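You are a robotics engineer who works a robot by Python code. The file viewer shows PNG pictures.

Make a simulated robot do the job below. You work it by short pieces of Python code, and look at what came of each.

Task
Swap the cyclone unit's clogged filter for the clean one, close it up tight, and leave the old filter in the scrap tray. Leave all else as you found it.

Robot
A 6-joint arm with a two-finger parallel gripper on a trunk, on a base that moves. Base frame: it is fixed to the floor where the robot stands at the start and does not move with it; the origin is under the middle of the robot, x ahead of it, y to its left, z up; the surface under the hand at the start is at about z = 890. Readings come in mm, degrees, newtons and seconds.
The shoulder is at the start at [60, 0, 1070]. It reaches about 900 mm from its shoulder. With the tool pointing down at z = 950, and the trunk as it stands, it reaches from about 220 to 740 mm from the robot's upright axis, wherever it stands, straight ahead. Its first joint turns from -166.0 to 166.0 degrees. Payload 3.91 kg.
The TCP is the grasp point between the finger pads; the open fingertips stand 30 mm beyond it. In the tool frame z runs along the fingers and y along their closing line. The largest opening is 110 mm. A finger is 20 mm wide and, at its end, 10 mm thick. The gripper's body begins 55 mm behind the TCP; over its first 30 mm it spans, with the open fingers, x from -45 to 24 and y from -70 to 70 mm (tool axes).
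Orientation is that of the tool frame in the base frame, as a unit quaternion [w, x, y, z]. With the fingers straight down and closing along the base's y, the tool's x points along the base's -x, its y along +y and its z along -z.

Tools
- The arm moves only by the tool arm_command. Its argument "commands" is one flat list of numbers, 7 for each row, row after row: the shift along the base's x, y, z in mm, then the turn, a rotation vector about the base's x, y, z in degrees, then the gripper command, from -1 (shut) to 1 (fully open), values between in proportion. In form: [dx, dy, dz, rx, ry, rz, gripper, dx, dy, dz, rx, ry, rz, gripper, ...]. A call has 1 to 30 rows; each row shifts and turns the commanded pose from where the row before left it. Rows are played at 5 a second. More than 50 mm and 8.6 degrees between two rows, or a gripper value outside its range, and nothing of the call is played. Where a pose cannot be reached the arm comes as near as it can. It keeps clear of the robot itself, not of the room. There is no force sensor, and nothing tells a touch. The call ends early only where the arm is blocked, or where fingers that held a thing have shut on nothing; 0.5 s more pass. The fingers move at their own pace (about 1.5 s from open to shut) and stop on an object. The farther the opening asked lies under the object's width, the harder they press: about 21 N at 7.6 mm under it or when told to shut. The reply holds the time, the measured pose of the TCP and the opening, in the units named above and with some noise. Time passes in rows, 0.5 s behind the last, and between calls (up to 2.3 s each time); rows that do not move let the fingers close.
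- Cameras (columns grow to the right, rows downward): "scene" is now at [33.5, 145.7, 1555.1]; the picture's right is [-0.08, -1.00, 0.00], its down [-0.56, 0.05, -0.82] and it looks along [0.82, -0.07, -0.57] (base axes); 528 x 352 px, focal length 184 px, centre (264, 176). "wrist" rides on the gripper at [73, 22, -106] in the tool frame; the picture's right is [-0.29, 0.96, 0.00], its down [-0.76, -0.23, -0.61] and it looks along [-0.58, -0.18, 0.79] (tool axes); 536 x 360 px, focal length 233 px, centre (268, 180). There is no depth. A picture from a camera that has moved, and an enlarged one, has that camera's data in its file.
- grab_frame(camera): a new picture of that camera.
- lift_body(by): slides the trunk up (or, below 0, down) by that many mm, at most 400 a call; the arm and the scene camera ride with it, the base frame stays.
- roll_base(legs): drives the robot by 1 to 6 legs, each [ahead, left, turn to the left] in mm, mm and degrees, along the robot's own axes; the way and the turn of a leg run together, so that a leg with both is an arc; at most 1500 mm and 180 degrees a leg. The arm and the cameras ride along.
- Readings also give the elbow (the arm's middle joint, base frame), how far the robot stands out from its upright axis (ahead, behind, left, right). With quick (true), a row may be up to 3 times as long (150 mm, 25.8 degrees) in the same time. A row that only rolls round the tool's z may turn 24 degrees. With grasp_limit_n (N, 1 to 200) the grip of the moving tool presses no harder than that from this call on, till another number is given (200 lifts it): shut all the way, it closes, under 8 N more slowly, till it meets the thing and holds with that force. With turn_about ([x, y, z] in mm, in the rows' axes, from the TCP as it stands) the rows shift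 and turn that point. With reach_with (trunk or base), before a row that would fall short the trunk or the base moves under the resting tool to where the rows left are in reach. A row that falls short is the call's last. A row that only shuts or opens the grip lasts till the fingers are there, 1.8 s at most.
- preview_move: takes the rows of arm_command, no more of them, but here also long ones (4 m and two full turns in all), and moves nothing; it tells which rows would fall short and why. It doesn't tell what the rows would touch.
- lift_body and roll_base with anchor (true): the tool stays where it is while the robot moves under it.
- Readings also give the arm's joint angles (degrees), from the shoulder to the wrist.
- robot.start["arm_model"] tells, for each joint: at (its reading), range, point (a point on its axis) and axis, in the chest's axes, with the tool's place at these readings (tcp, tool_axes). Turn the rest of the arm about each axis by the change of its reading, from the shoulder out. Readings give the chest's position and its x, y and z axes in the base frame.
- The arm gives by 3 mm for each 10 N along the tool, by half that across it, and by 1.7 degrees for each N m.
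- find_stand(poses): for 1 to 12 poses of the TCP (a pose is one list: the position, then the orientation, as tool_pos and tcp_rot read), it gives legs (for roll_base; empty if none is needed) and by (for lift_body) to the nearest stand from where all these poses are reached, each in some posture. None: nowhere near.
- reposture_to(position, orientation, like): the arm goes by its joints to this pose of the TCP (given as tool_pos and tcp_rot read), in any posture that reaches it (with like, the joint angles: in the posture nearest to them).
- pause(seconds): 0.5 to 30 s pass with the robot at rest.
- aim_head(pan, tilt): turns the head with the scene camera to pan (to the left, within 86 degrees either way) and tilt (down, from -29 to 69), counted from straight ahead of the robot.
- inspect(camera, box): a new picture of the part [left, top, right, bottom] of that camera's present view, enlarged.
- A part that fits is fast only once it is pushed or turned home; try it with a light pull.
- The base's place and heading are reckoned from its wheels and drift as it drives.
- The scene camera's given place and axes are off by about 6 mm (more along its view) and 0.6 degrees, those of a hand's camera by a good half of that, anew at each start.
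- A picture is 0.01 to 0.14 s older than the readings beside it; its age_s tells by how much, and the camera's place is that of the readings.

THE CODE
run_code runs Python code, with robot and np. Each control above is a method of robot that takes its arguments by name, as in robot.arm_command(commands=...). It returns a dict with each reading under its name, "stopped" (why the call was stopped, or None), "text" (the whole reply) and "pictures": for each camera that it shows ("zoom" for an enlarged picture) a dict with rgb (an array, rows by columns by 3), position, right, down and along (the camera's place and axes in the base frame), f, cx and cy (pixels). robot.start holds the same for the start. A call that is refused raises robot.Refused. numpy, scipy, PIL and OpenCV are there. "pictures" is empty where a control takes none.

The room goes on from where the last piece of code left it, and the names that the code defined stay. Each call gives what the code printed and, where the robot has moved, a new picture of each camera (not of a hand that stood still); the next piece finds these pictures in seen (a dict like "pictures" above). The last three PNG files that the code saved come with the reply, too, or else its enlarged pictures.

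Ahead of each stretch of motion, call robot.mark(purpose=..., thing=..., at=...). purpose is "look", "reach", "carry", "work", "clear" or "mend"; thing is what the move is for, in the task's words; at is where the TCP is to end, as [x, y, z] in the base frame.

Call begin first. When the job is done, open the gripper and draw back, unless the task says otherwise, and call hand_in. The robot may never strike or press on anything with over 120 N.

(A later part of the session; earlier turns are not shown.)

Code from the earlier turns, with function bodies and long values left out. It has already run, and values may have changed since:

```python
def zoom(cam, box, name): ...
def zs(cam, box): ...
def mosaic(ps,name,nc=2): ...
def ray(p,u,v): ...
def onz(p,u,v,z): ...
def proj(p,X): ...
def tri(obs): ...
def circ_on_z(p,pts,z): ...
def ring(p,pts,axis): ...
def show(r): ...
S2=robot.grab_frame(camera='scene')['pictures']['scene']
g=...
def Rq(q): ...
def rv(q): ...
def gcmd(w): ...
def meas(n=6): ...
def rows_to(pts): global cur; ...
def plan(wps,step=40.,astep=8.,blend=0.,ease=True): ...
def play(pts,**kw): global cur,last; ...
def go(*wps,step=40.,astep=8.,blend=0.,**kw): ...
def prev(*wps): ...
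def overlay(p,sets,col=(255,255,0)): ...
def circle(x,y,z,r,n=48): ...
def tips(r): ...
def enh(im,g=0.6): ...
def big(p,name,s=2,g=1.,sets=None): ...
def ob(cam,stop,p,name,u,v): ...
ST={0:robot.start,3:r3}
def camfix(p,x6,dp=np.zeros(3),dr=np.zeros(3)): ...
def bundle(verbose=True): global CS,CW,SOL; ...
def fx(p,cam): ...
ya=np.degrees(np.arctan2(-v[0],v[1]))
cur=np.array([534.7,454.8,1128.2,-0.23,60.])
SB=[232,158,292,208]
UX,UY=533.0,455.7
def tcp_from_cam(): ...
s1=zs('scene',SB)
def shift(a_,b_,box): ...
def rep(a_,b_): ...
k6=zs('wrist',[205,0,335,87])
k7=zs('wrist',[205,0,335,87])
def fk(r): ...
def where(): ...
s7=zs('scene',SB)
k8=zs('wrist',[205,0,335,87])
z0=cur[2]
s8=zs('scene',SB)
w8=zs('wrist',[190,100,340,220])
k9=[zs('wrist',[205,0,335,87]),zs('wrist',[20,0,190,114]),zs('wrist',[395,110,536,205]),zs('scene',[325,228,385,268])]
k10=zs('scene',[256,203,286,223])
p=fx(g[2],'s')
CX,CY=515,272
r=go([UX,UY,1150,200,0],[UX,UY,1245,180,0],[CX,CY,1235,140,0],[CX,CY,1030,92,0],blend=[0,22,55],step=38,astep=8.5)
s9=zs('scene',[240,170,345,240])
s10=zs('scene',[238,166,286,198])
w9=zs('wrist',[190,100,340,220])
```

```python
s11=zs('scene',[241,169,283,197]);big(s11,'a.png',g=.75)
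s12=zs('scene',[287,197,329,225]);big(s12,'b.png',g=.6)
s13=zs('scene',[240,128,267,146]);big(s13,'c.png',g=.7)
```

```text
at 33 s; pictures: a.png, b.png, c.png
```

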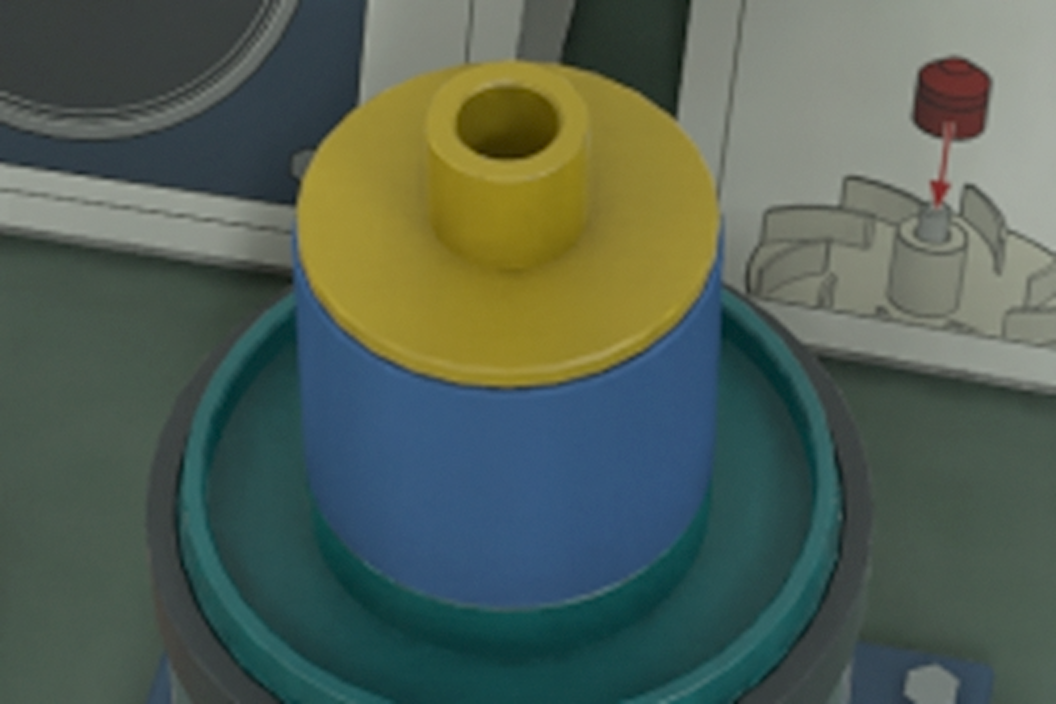

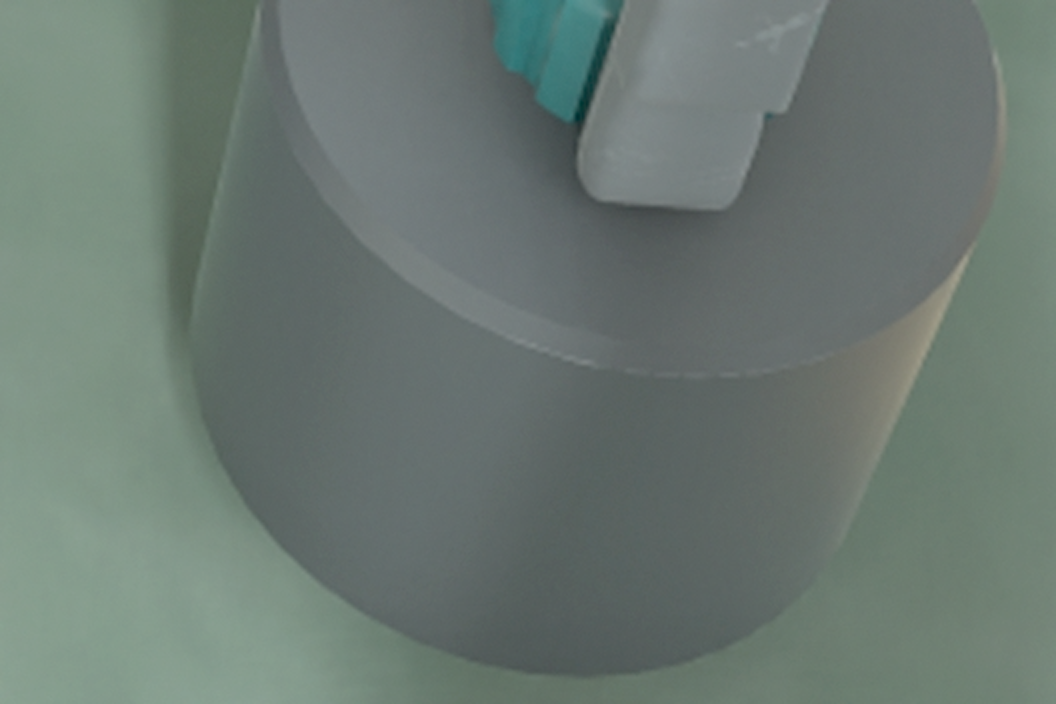

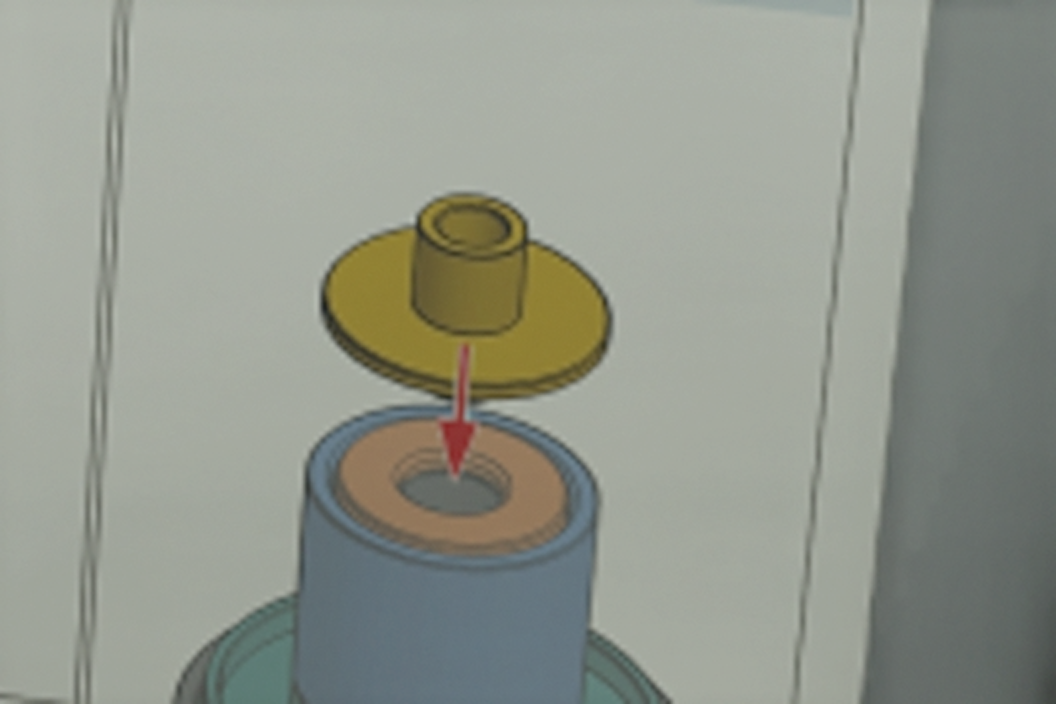

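```python
p=fx(s11,'s');A2=np.array([UX,UY])
H=lambda L:np.array(L)/2
print('stub top',ring(p,H([(427,120),(450,78),(508,61),(566,78),(589,120),(566,162),(508,179),(450,162)]),A2))
print('disc top',ring(p,H([(298,210),(345,108),(420,68),(610,78),(690,140),(720,215),(670,315),(510,373),(350,315)]),A2))
print('sleeve bottom',ring(p,H([(313,490),(345,550),(410,590),(510,609),(600,592),(670,550),(708,485)]),A2))
print('seat bottom',ring(p,H([(318,545),(355,600),(420,640),(510,655),(600,638),(665,598),(705,535)]),A2))
print('teal rim inner',ring(p,H([(203,500),(230,395),(290,315),(730,315),(790,390),(818,500),(780,610),(690,680),(330,675),(235,600)]),A2))
p=fx(s12,'s');A3=np.array([515.3,270.8])
print('cover bottom',ring(p,H([(192,350),(215,450),(290,560),(400,635),(570,676),(700,660),(800,595)]),A3))
print('cover chamfer',ring(p,H([(265,80),(310,180),(400,275),(500,335),(600,365),(710,377),(840,355),(950,275)]),A3))
```

```text
stub top (np.float64(1075.7951600074932), (array([533.04, 455.41]), np.float64(10.794266176756453), np.float64(0.09312077690822207)))
disc top (np.float64(1057.9168611265277), (array([533.01, 455.63]), np.float64(28.697732578110898), np.float64(0.545457823587526)))
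sleeve bottom (np.float64(1006.516744867676), (array([533.03, 455.48]), np.float64(29.426603345151857), np.float64(0.43663422396512885)))
seat bottom (np.float64(995.7054599091376), (array([533.04, 455.44]), np.float64(29.390663868181775), np.float64(0.10851498673872584)))
teal rim inner (np.float64(999.8394295079461), (array([533.08, 455.19]), np.float64(44.607623967459546), np.float64(0.8297271350892998)))
cover bottom (np.float64(905.3172861217998), (array([515.1 , 270.17]), np.float64(51.36690586407634), np.float64(0.37982717001488453)))
cover chamfer (np.float64(989.9285519288247), (array([515.43, 271.22]), np.float64(52.07006498228265), np.float64(0.36766797028614917)))
at 33 s; pictures: none, as the robot has not moved
```

```python
r=play([[CX,CY,1021,87,0],[CX,CY,1012,83,0],[CX,CY,1007,82,0],[CX,CY,1004,82,0],[CX,CY,1002,82,0]]);where()
s14=zs('scene',[287,197,329,225]);w10=zs('wrist',[190,100,340,220])
mosaic([s12,s14,w9,w10],'m1.png')
```

```text
cmd [ 515.  272. 1002.   82.    0.] | at [514.3, 270.9, 1004.2] [ 0.   -0.25 82.46] w 43.6 t 34.5 stopped None
est [[514.3, 270.9, 1004.2], [514.2, 271.2, 1004.0], [514.5, 271.1, 1004.4]] [ 514.33  271.06 1004.2 ]
at 35 s; pictures: scene, wrist, m1.png
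```

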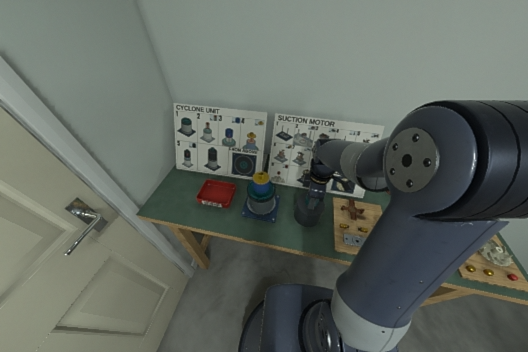

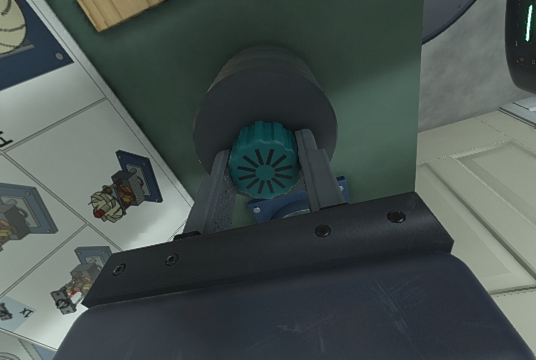

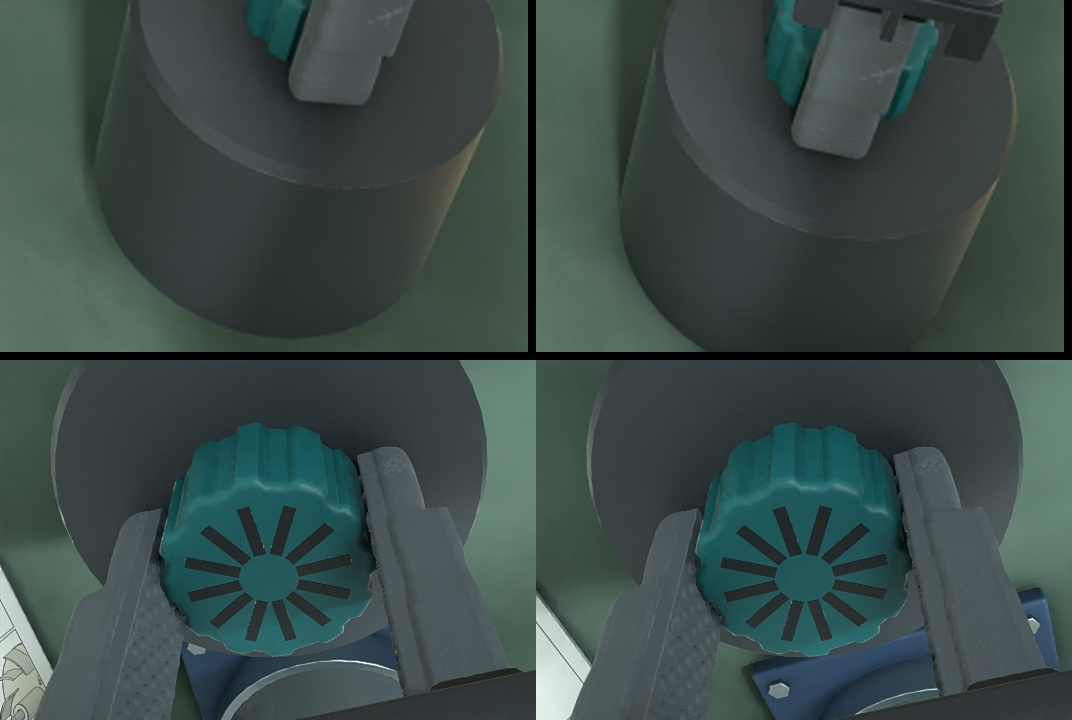

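```python
COVER=np.array([514.4,271.0,1004.2,82.3]);wcover=w10
robot.mark(purpose="clear", thing="cyclone unit's cover", at=[CX,CY,1004])
r=play([[CX,CY,1004,82,0],[CX,CY,1004,82,60]]);cur[:3]=where()
robot.mark(purpose="reach", thing="yellow cap on the filter", at=[UX,UY,1091])
r=go([CX,271,1040,78,60],[CX,275,1132,58,55],[UX,UY,1140,6,40],[UX,UY,1108,0,40],blend=[0,45,22],step=38,astep=8.5);where()
w11=zs('wrist',[190,70,340,190]);s15=zs('scene',[238,160,286,192])
big(w11,'a.png',sets=None);big(s15,'b.png',g=.7)
```

```text
cmd [ 515.  272. 1004.   82.   60.] | at [515.0, 271.6, 1003.7] [ 0.    0.   82.46] w 60.0 t 36.0 stopped None
est [[515.0, 271.6, 1003.7], [515.3, 272.9, 1003.3], [514.7, 272.6, 1004.0]] [ 514.97  272.37 1003.69]
cmd [ 533.   455.7 1108.     0.    40. ] | at [535.0, 454.3, 1105.7] [-0.23  0.23  0.46] w 38.7 t 39.2 stopped None
est [[535.0, 454.3, 1105.7], [535.5, 453.7, 1107.1], [534.9, 454.3, 1107.5]] [ 535.11  454.12 1106.76]
at 39 s; pictures: scene, wrist, a.png, b.png
```

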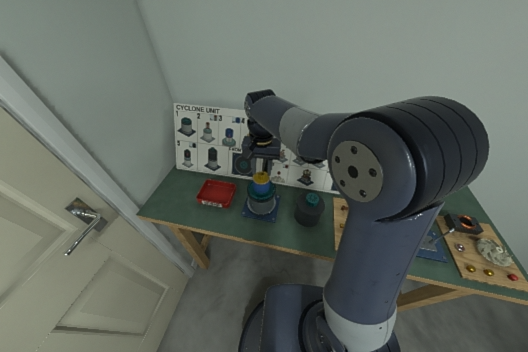

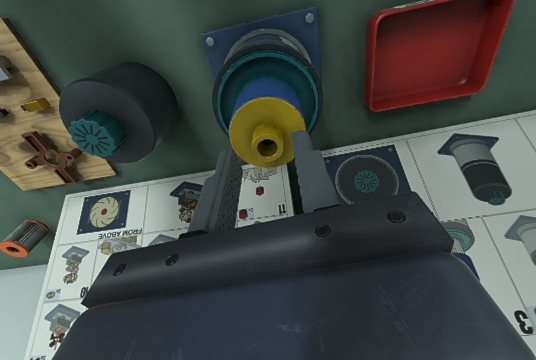

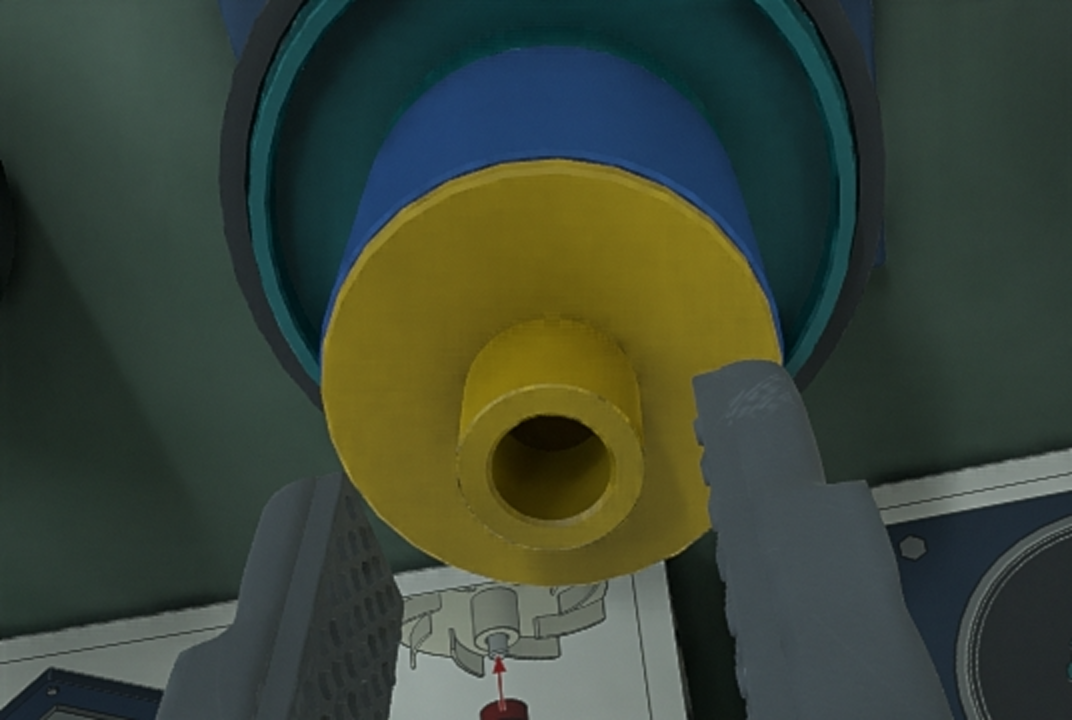

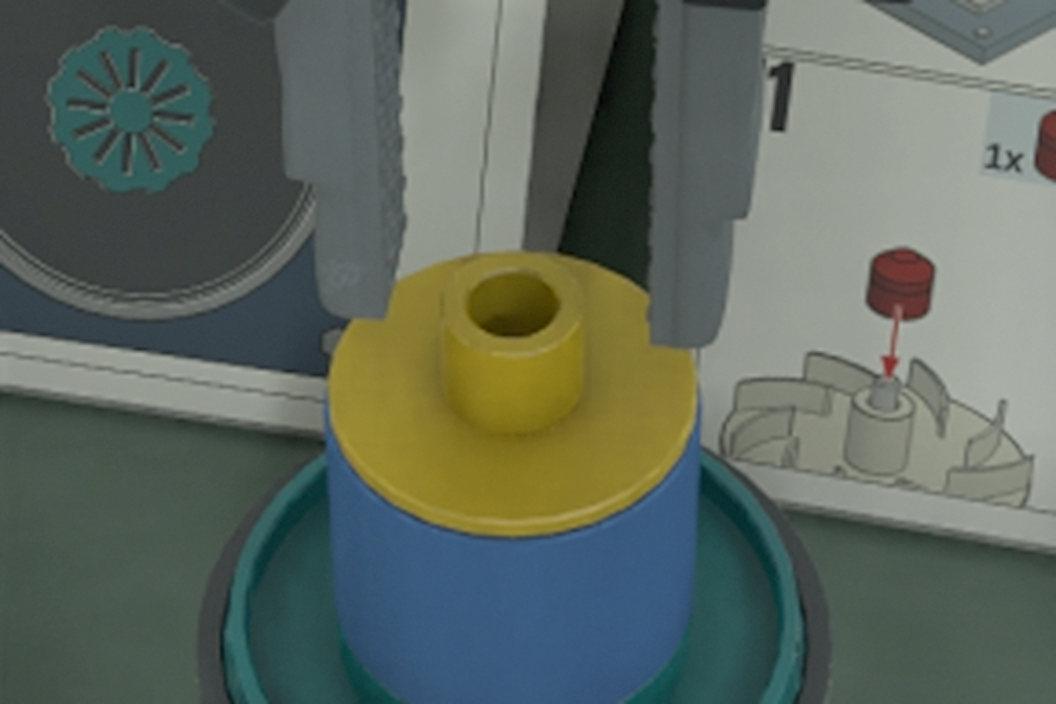

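```python
p=fx(w11,'w');T,_=tcp_from_cam()
X,e_=tri([(p,550/2,467/2),(fx(s15,'s'),513/2,303/2)]);print(X,e_,'rel',X-T)
print(circ_on_z(p,H([(457,465),(480,412),(550,384),(620,410),(644,467),(620,522),(553,550),(483,523)]),X[2]))
print('disc',ring(p,H([(324,370),(345,290),(420,195),(540,160),(670,185),(750,260),(660,563),(560,586),(450,565),(350,480)]),X[:2]))
print('rim',ring(p,H([(247,190),(265,70),(305,5),(265,300),(300,365),(800,5),(840,80),(859,180),(840,300),(805,360)]),X[:2]))
cur[:3]=[534.5,454.5,1107]
r=go([UX,UY,1091,0,32],step=10);where()
w12=zs('wrist',[190,90,340,210]);s16=zs('scene',[238,160,286,192])
big(w12,'a.png',sets=None);big(s16,'b.png',g=.7)
```

```text
[ 532.76  455.42 1075.88] [np.float64(0.02148934527267159), np.float64(0.021489345272902666)] rel [ -2.71   1.7  -31.23]
(array([533.14, 455.42]), np.float64(10.799589027712663), np.float64(0.13753224296985067))
disc (np.float64(1057.736827723805), (array([532.91, 455.96]), np.float64(29.040378865854194), np.float64(0.5281817669377453)))
rim (np.float64(1000.4234023565758), (array([532.77, 455.47]), np.float64(48.12735330114869), np.float64(0.5142209932265445)))
cmd [ 533.   455.7 1091.     0.    32. ] | at [532.4, 455.3, 1091.6] [-0.34  0.23  0.  ] w 32.0 t 40.1 stopped None
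est [[532.4, 455.3, 1091.6], [531.8, 455.5, 1091.1], [531.6, 456.1, 1091.1]] [ 531.93  455.62 1091.25]
at 40 s; pictures: scene, wrist, a.png, b.png
```

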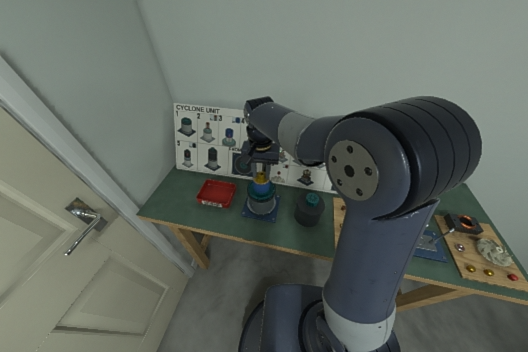

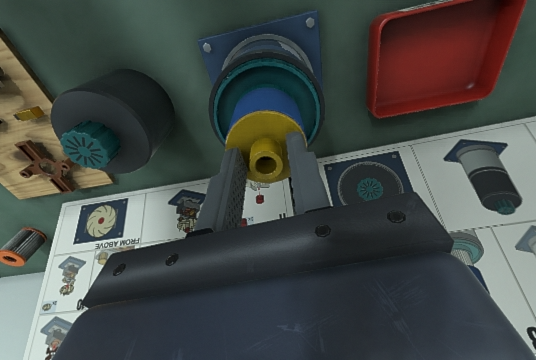

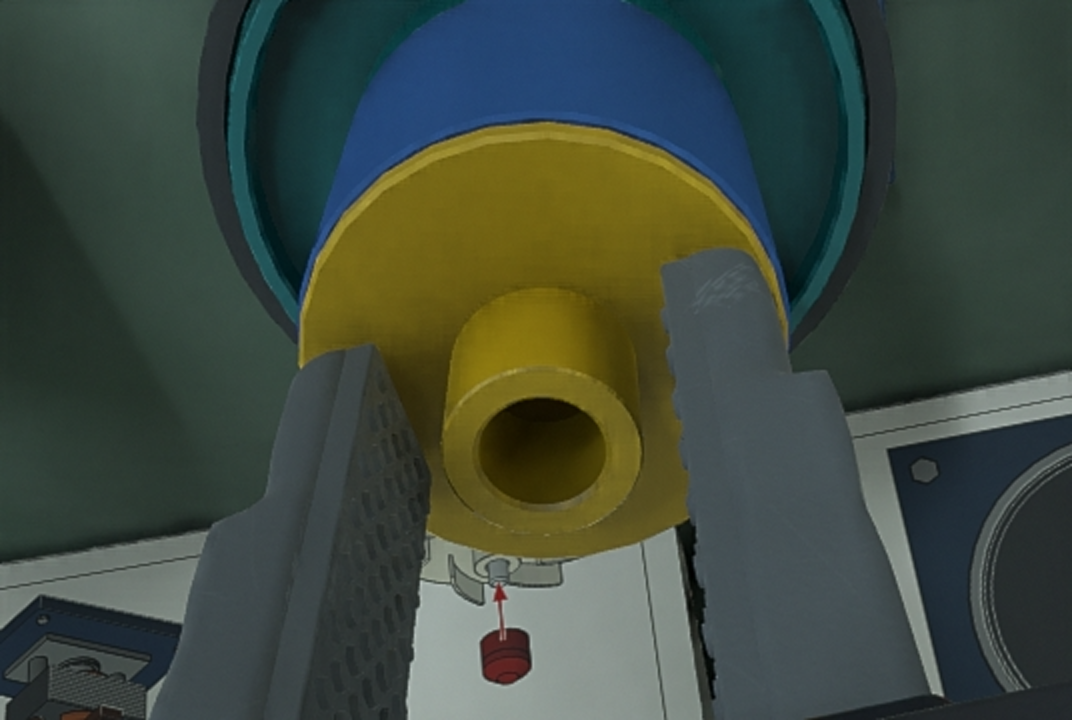

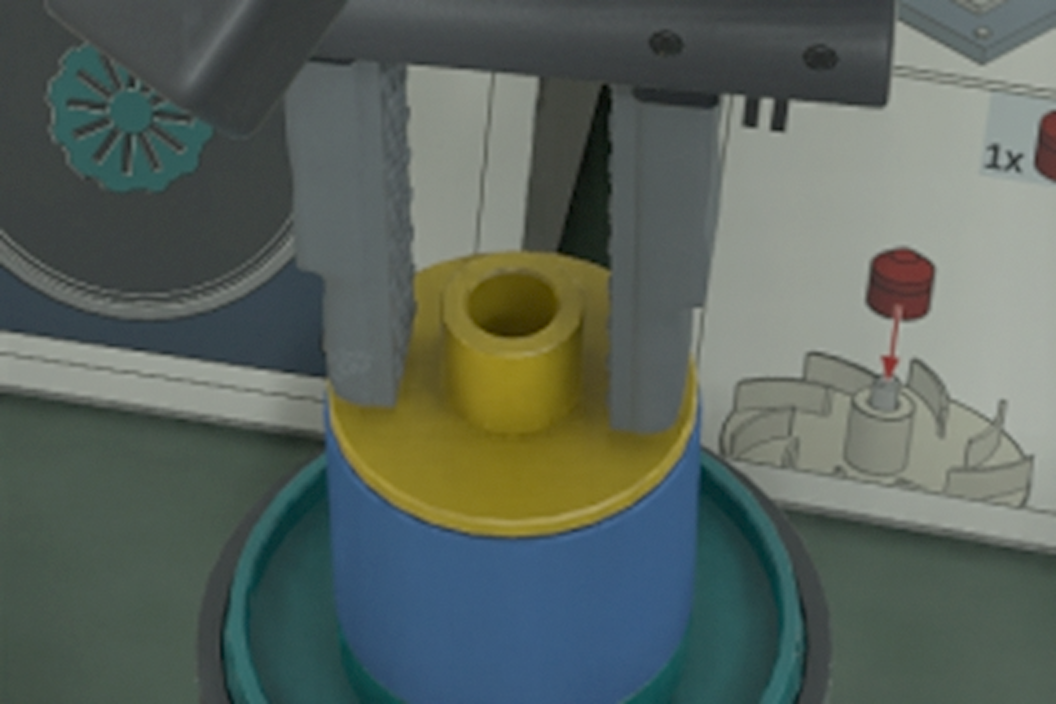

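```python
cur[:3]=[532.2,455.6,1091.2]
r=play([[UX,UY,1091,0,0]]);CAP_IN=where()
WB=[190,90,340,210];SB2=[238,160,286,192]
wcap0=zs('wrist',WB);scap0=zs('scene',SB2);wcap0b=zs('wrist',[190,5,340,105])
robot.mark(purpose="carry", thing="yellow cap on the filter", at=[455,680,930])
r=play([[UX,UY,1093,0,0],[UX,UY,1096,0,0],[UX,UY,1100,0,0]]);X=where()
if X[2]>1097.5:
    r=go([UX,UY,1135,0,0],step=16);where()
wcap1=zs('wrist',WB);scap1=zs('scene',SB2)
mosaic([wcap0,wcap1,scap0,scap1],'m1.png')
```

```text
cmd [ 533.   455.7 1091.     0.     0. ] | at [532.0, 457.6, 1092.7] [-0.34  0.23  0.  ] w 20.9 t 40.6 stopped None
est [[532.0, 457.6, 1092.7], [532.4, 456.2, 1091.9], [532.3, 456.6, 1092.6]] [ 532.23  456.79 1092.43]
cmd [ 533.   455.7 1100.     0.     0. ] | at [532.0, 457.9, 1101.7] [-0.34  0.23  0.  ] w 20.8 t 42.3 stopped None
est [[532.0, 457.9, 1101.7], [531.3, 455.6, 1102.4], [530.9, 455.7, 1102.1]] [ 531.43  456.4  1102.05]
cmd [ 533.   455.7 1135.     0.     0. ] | at [532.5, 457.4, 1134.9] [-0.34  0.23  0.  ] w 20.8 t 43.6 stopped None
est [[532.5, 457.4, 1134.9], [532.2, 457.2, 1136.2], [532.2, 456.9, 1136.4]] [ 532.28  457.16 1135.84]
at 44 s; pictures: scene, wrist, m1.png
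```

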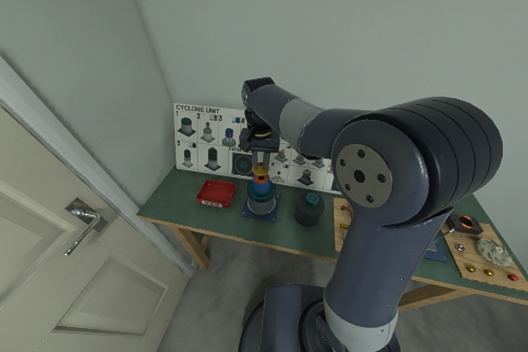

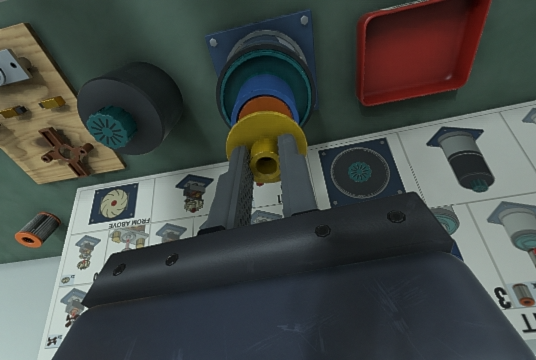

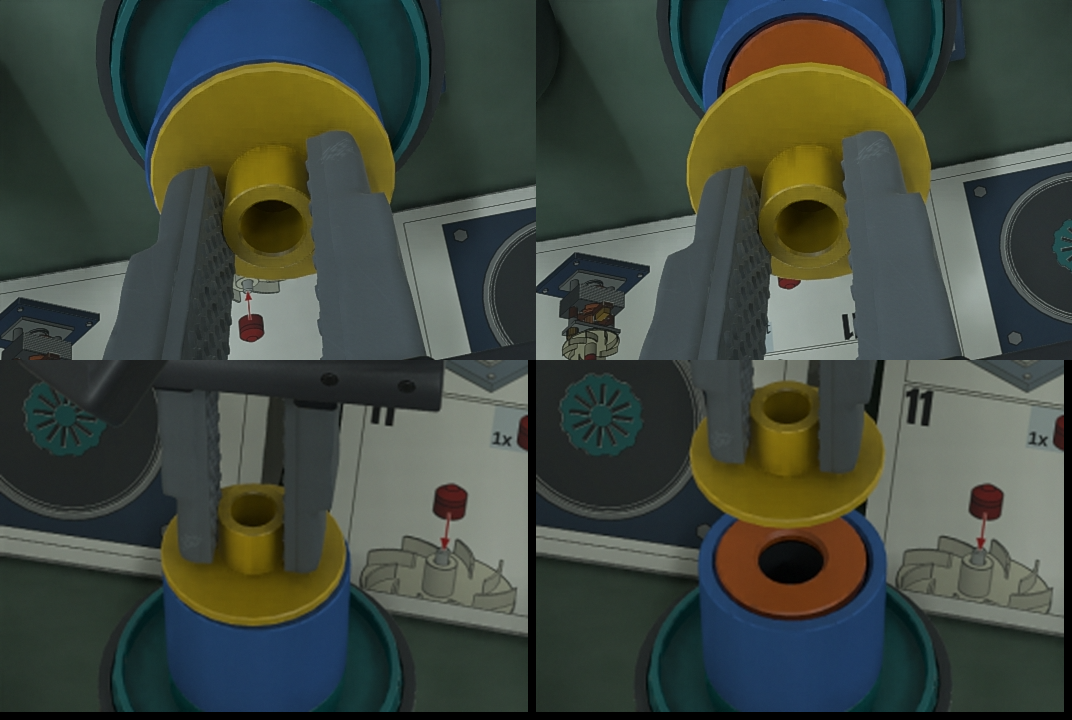

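```python
cur[:3]=[532.5,456.8,1135.8]
KX,KY=455,700
robot.mark(purpose="carry", thing="yellow cap on the filter", at=[KX,KY,930])
pts=list(plan([[KX,KY,1125,0,0],[KX,KY,945,0,0]],step=42,blend=90))+[[KX,KY,936,0,0],[KX,KY,931,0,0],[KX,KY,928.5,0,0]]
r=play(pts);X=where()
def sbox(X,wd=45):
    u,v=proj(fx(S2,'s'),X)[0];return [int(u-wd/2),int(v-wd/3),int(u+wd/2),int(v+wd/3)]
KB=sbox([KX,KY,900])
wcap2=zs('wrist',WB);scap2=zs('scene',KB);s17=zs('scene',[241,169,283,197])
mosaic([wcap1,wcap2,s17,scap2],'m1.png')
```

```text
cmd [455.  700.  928.5   0.    0. ] | at [454.4, 700.5, 930.3] [-0.34  0.11 -0.11] w 20.8 t 46.6 stopped None
est [[454.4, 700.5, 930.3], [453.8, 700.1, 930.7], [454.2, 700.2, 931.9]] [454.15 700.27 930.96]
at 47 s; pictures: scene, wrist, m1.png
```

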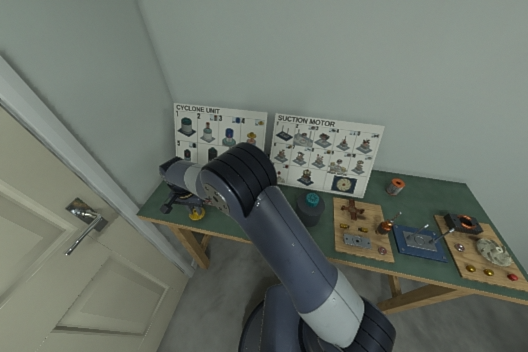

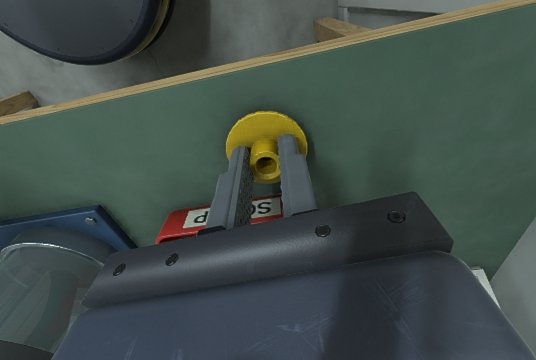

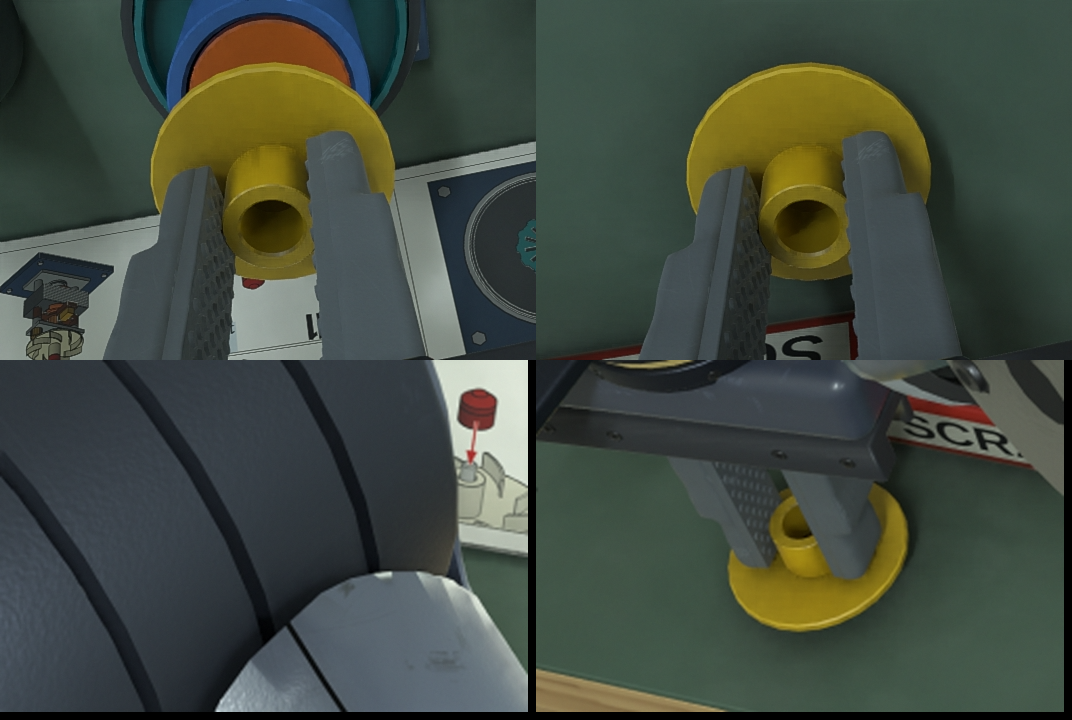

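```python
wl0=zs('wrist',[170,185,260,245])
r=play([[KX,KY,926,0,0]]);X=where()
wl1=zs('wrist',[170,185,260,245]);scap3=zs('scene',KB)
print('label',shift(wl0,wl1,(90,130,200,260)),'cap in scene',shift(scap2,scap3,(180,200,380,290)),'ref',shift(scap2,scap3,(390,50,480,100)))
```

```text
cmd [455. 700. 926.   0.   0.] | at [454.4, 700.5, 930.2] [-0.23  0.   -0.11] w 20.8 t 46.9 stopped None
est [[454.4, 700.5, 930.2], [453.8, 700.1, 930.7], [454.1, 700.1, 931.9]] [454.09 700.25 930.92]
label (np.float64(0.06), np.float64(0.16), 0.996) cap in scene (np.float64(-0.24), np.float64(-0.18), 0.998) ref (np.float64(0.04), np.float64(-0.14), 0.996)
at 47 s; pictures: scene, wrist, 161_zoom.png, 164_zoom.png, 165_zoom.png
```

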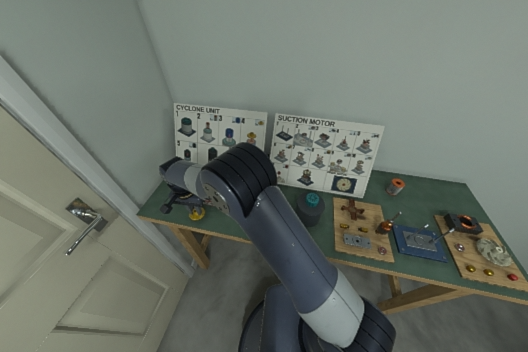

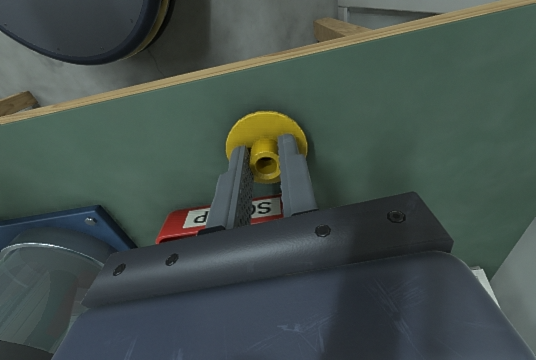

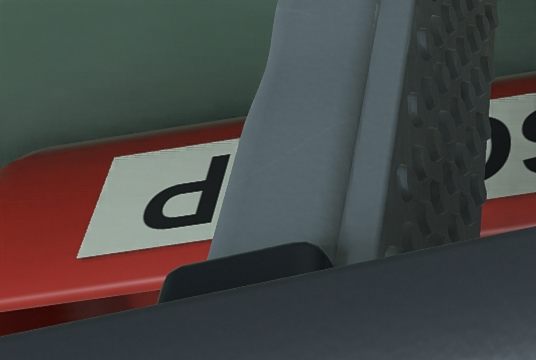

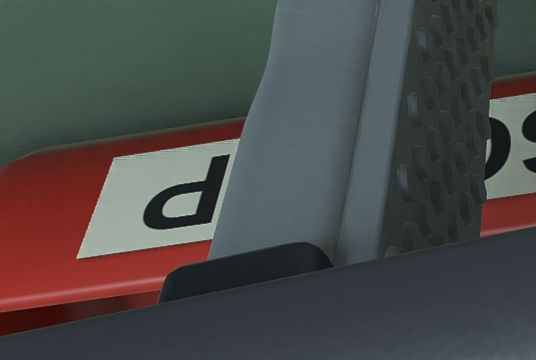

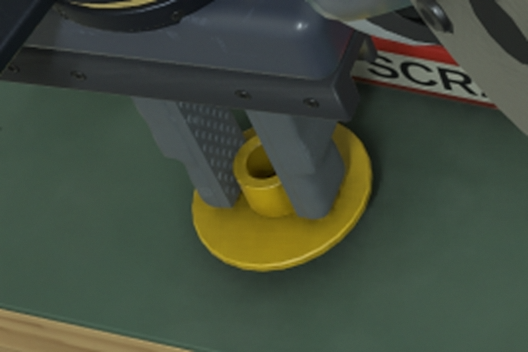

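```python
CAP=np.array([454.1,700.25,930.9])
robot.mark(purpose="clear", thing="yellow cap on the filter", at=[KX,KY,930.5])
r=play([[KX,KY,930.3,0,0],[KX,KY,930.3,0,0],[KX,KY,930.3,0,34]]);cur[:3]=where()
wcap3=zs('wrist',WB)
robot.mark(purpose="reach", thing="blue sleeve round the filter", at=[UX,UY,1052])
r=go([*cur[:2],965,0,36],[KX+3,KY-10,1125,0,60],[UX,UY,1135,0,76],[UX,UY,1090,0,76],blend=[0,80,35],step=42);where()
w13=zs('wrist',[190,70,340,190]);s18=zs('scene',[238,163,286,195]);scap4=zs('scene',KB)
big(w13,'a.png');big(s18,'b.png',g=.7);mosaic([wcap3,scap4],'m1.png')
```

```text
cmd [455.  700.  930.3   0.   34. ] | at [453.9, 700.8, 929.7] [-0.34  0.    0.46] w 33.9 t 48.5 stopped None
est [[453.9, 700.8, 929.7], [454.5, 701.3, 930.1], [454.2, 700.2, 930.3]] [454.21 700.77 930.05]
cmd [ 533.   455.7 1090.     0.    76. ] | at [533.8, 456.8, 1091.3] [-0.11 -0.11  0.23] w 74.3 t 51.4 stopped None
est [[533.8, 456.8, 1091.3], [534.9, 457.0, 1091.2], [534.6, 457.1, 1090.9]] [ 534.42  456.97 1091.14]
at 51 s; pictures: scene, wrist, a.png, b.png, m1.png
```

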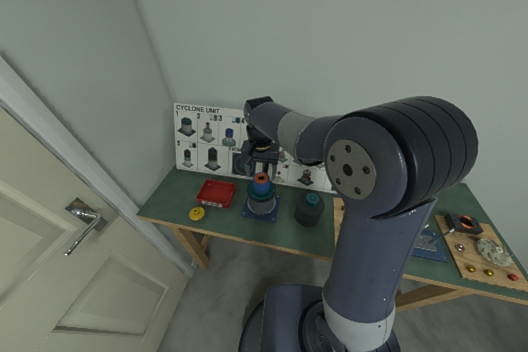

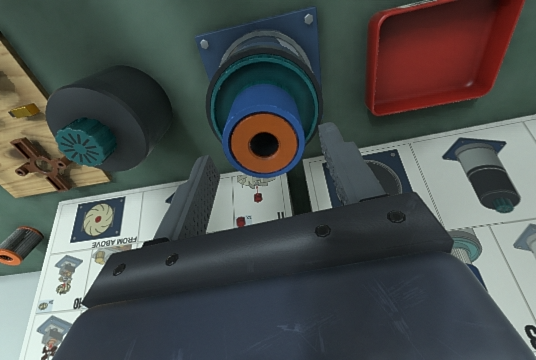

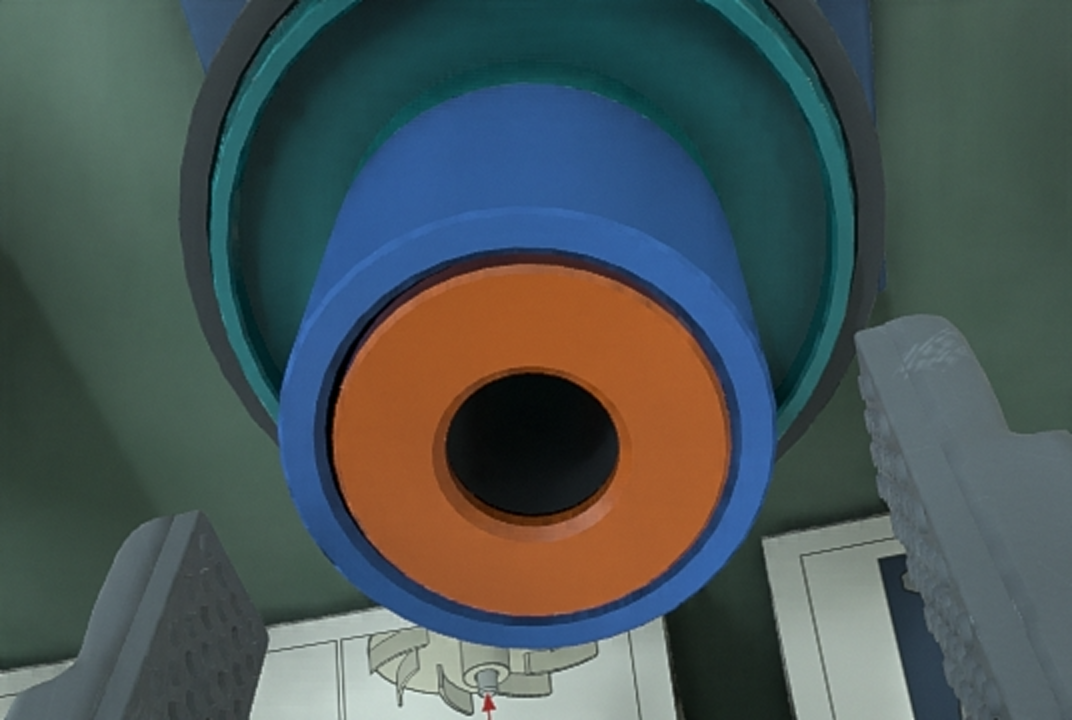

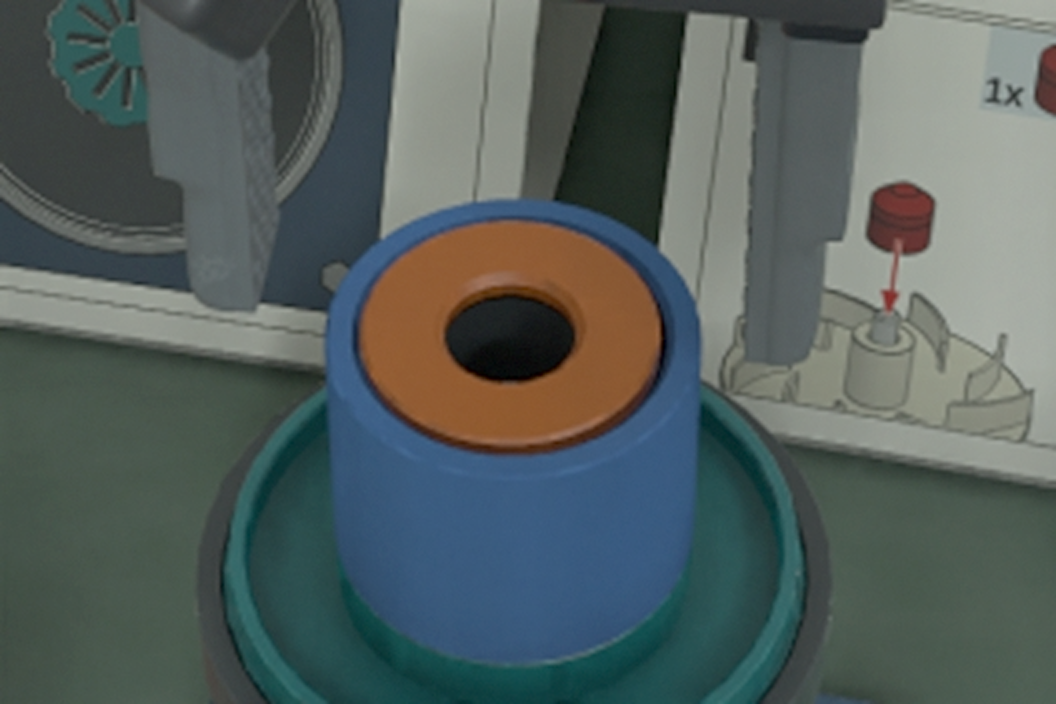

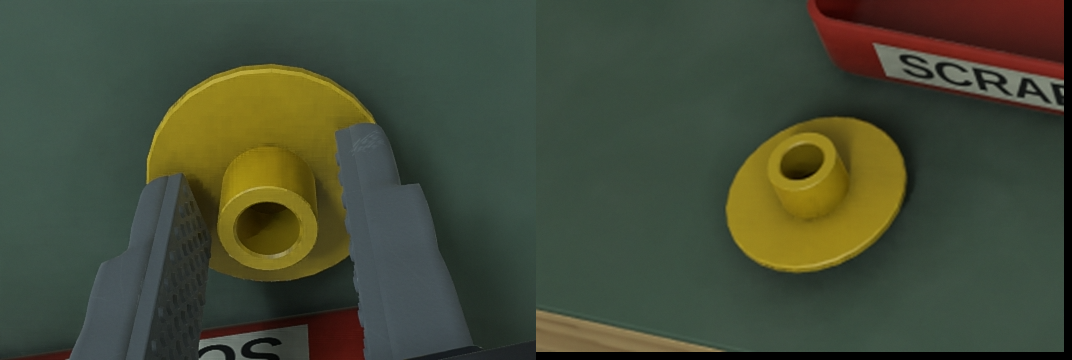

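```python
p=fx(w13,'w');T,_=tcp_from_cam()
hole_w=H([(432,452),(460,392),(533,365),(605,392),(633,452),(605,515),(535,541),(462,515)])
X,e_=tri([(p,533/2,453/2),(fx(s18,'s'),511/2,328/2)]);print(X,e_,'rel',X-T,circ_on_z(p,hole_w,X[2]))
print('sleeve top',ring(p,H([(279,430),(300,520),(370,598),(450,635),(545,648),(650,625),(730,560),(775,450)]),X[:2]))
print('filter top',ring(p,H([(333,440),(350,510),(400,572),(470,607),(540,616),(620,600),(690,550),(729,450)]),X[:2]))
cur[:3]=[534.0,456.7,1091.0]
r=go([UX,UY,1075,0,72],[UX,UY,1055,0,69],step=16,blend=5);where()
WB3=[180,80,360,201]
w14=zs('wrist',WB3);s19=zs('scene',[238,163,286,195])
big(w14,'a.png');big(s19,'b.png',g=.7)
```

```text
[ 533.48  456.11 1053.81] [np.float64(0.2964707132681139), np.float64(0.29647071326800317)] rel [ -1.4   -0.91 -37.44] (array([533.73, 456.16]), np.float64(11.932681992533812), np.float64(0.06330790988117663))
sleeve top (np.float64(1052.9838605420389), (array([533.34, 455.68]), np.float64(29.648414176326686), np.float64(0.4044359064237426)))
filter top (np.float64(1054.1375277212944), (array([533.48, 456.12]), np.float64(23.499641344361883), np.float64(0.1298131279851269)))
cmd [ 533.   455.7 1055.     0.    69. ] | at [531.8, 455.0, 1054.8] [-0.23  0.    0.11] w 68.8 t 52.7 stopped None
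est [[531.8, 455.0, 1054.8], [532.5, 455.4, 1055.3], [532.3, 455.3, 1054.2]] [ 532.22  455.23 1054.77]
at 53 s; pictures: scene, wrist, a.png, b.png
```

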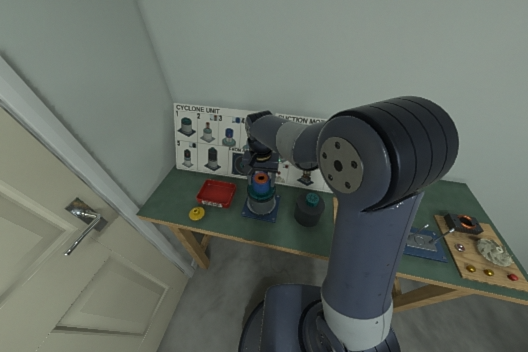

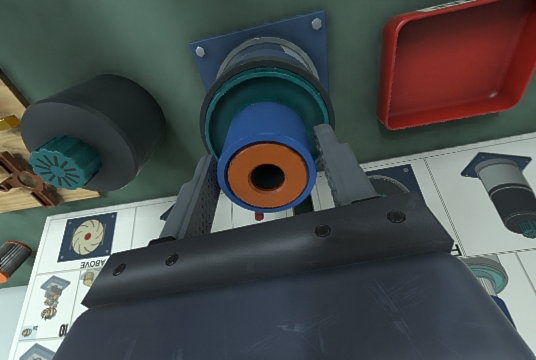

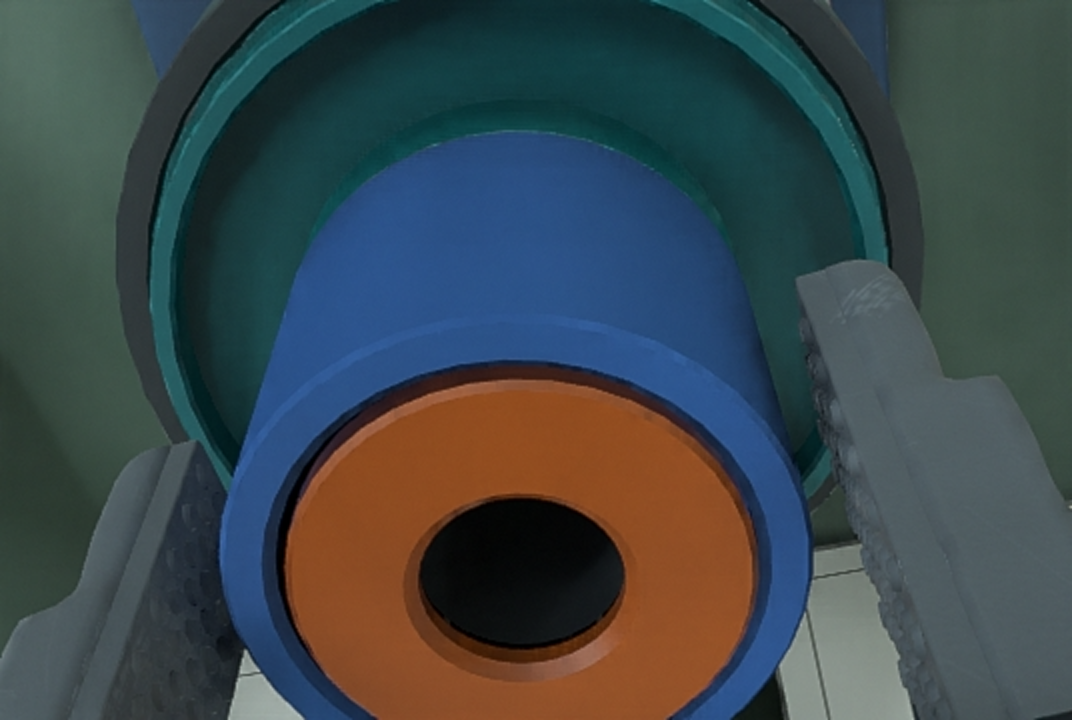

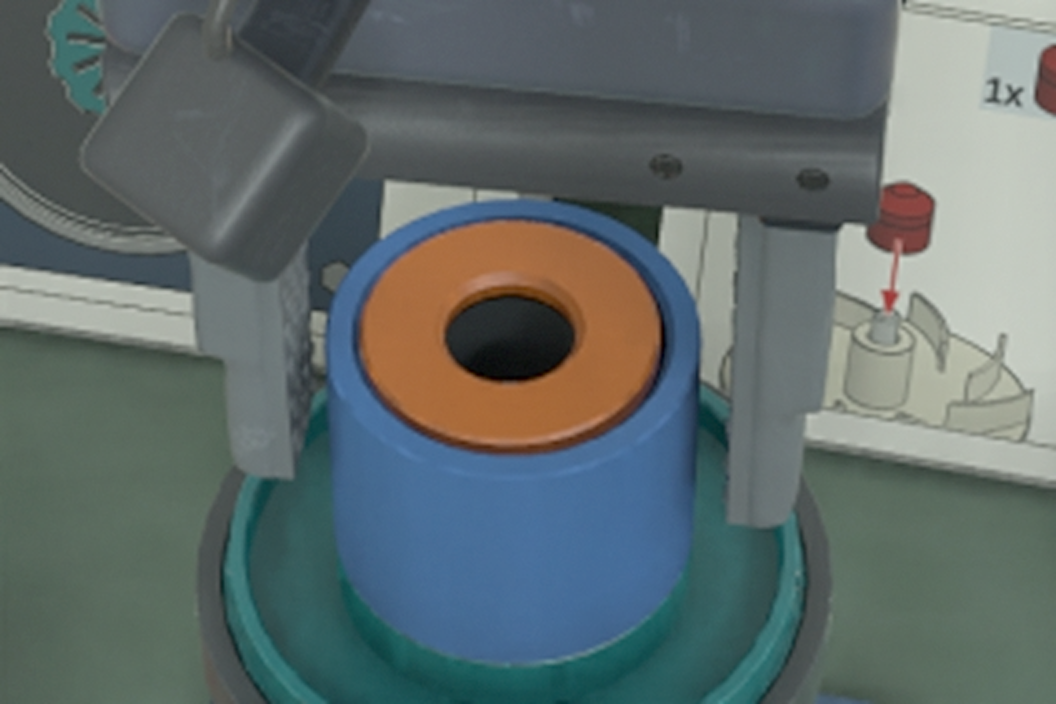

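```python
p=fx(w14,'w');T,_=tcp_from_cam()
print(circ_on_z(p,H([(220,560),(235,630),(290,700),(770,700),(803,630),(813,550)]),1053),T)
r=play([[UX+.3,UY,1055,0,0]]);SLV_IN=where()
wsl0=zs('wrist',WB3);ssl0=zs('scene',SB2)
robot.mark(purpose="carry", thing="blue sleeve round the filter", at=[448,598,928])
r=play([[UX+.3,UY,1058,0,0],[UX+.3,UY,1064,0,0]]);X=where()
if X[2]>1061.5:
    r=go([UX+.3,UY,1120,0,0],step=14);where()
wsl1=zs('wrist',WB3);ssl1=zs('scene',[232,158,292,198])
mosaic([wsl0,wsl1,ssl0,ssl1],'m1.png')
```

```text
(array([534.95, 455.8 ]), np.float64(29.856206092945214), np.float64(0.8018468916285428)) [ 532.55  455.38 1055.3 ]
cmd [ 533.3  455.7 1055.     0.     0. ] | at [531.8, 454.7, 1055.3] [0.   0.11 0.11] w 58.4 t 53.8 stopped None
est [[531.8, 454.7, 1055.3], [533.4, 456.0, 1056.0], [532.4, 455.1, 1055.0]] [ 532.55  455.27 1055.43]
cmd [ 533.3  455.7 1064.     0.     0. ] | at [532.4, 455.2, 1063.2] [-0.11  0.23  0.11] w 58.4 t 54.7 stopped None
est [[532.4, 455.2, 1063.2], [531.8, 454.1, 1065.3], [532.1, 454.9, 1063.9]] [ 532.1   454.74 1064.15]
cmd [ 533.3  455.7 1120.     0.     0. ] | at [534.4, 453.3, 1120.0] [0.   0.23 0.11] w 58.4 t 56.1 stopped None
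est [[534.4, 453.3, 1120.0], [534.8, 454.3, 1119.1], [534.0, 454.2, 1119.7]] [ 534.38  453.93 1119.6 ]
at 56 s; pictures: scene, wrist, m1.png
```

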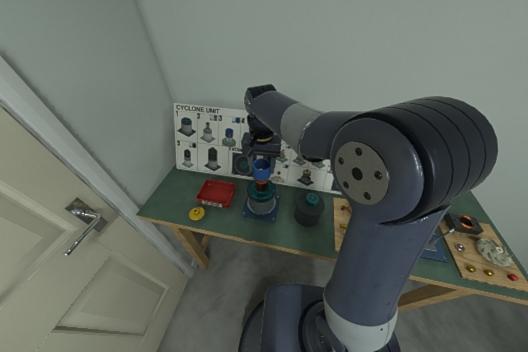

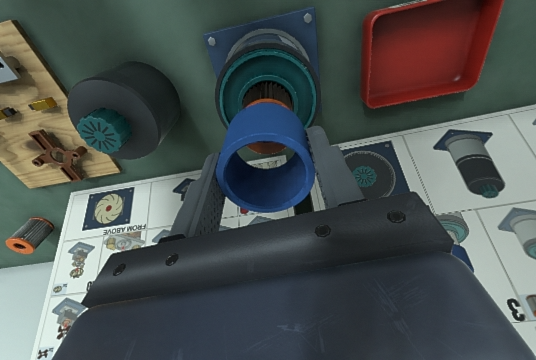

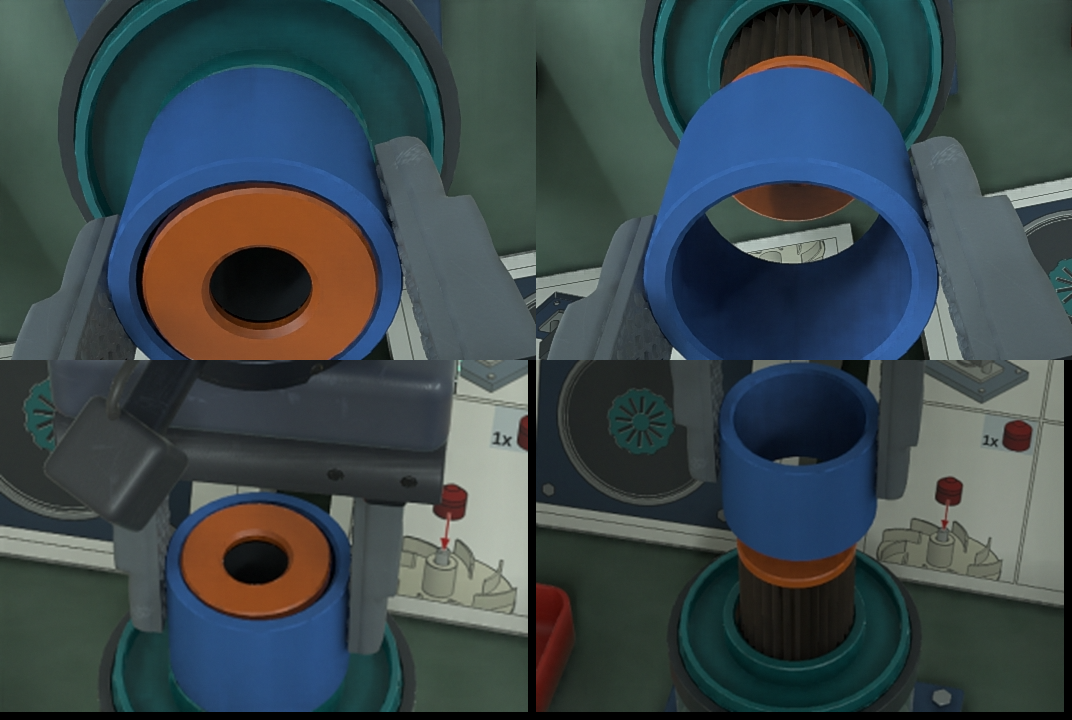

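```python
cur[:3]=[534,454.4,1119.7]
LX,LY=448,600
robot.mark(purpose="carry", thing="blue sleeve round the filter", at=[LX,LY,928])
pts=list(plan([[LX,LY,1118,0,0],[LX,LY,940,0,0]],step=42,blend=65))+[[LX,LY,932,0,0],[LX,LY,928,0,0],[LX,LY,925.5,0,0]]
r=play(pts);X=where()
wsl2=zs('wrist',WB3);LB=sbox([LX,LY,905]);ssl2=zs('scene',LB)
mosaic([wsl2,ssl2],'m1.png')
```

```text
cmd [448.  600.  925.5   0.    0. ] | at [444.8, 598.6, 928.3] [0.   0.11 0.11] w 58.4 t 58.7 stopped None
est [[444.8, 598.6, 928.3], [446.2, 597.8, 928.2], [445.7, 598.2, 927.7]] [445.57 598.21 928.05]
at 59 s; pictures: scene, wrist, m1.png
```

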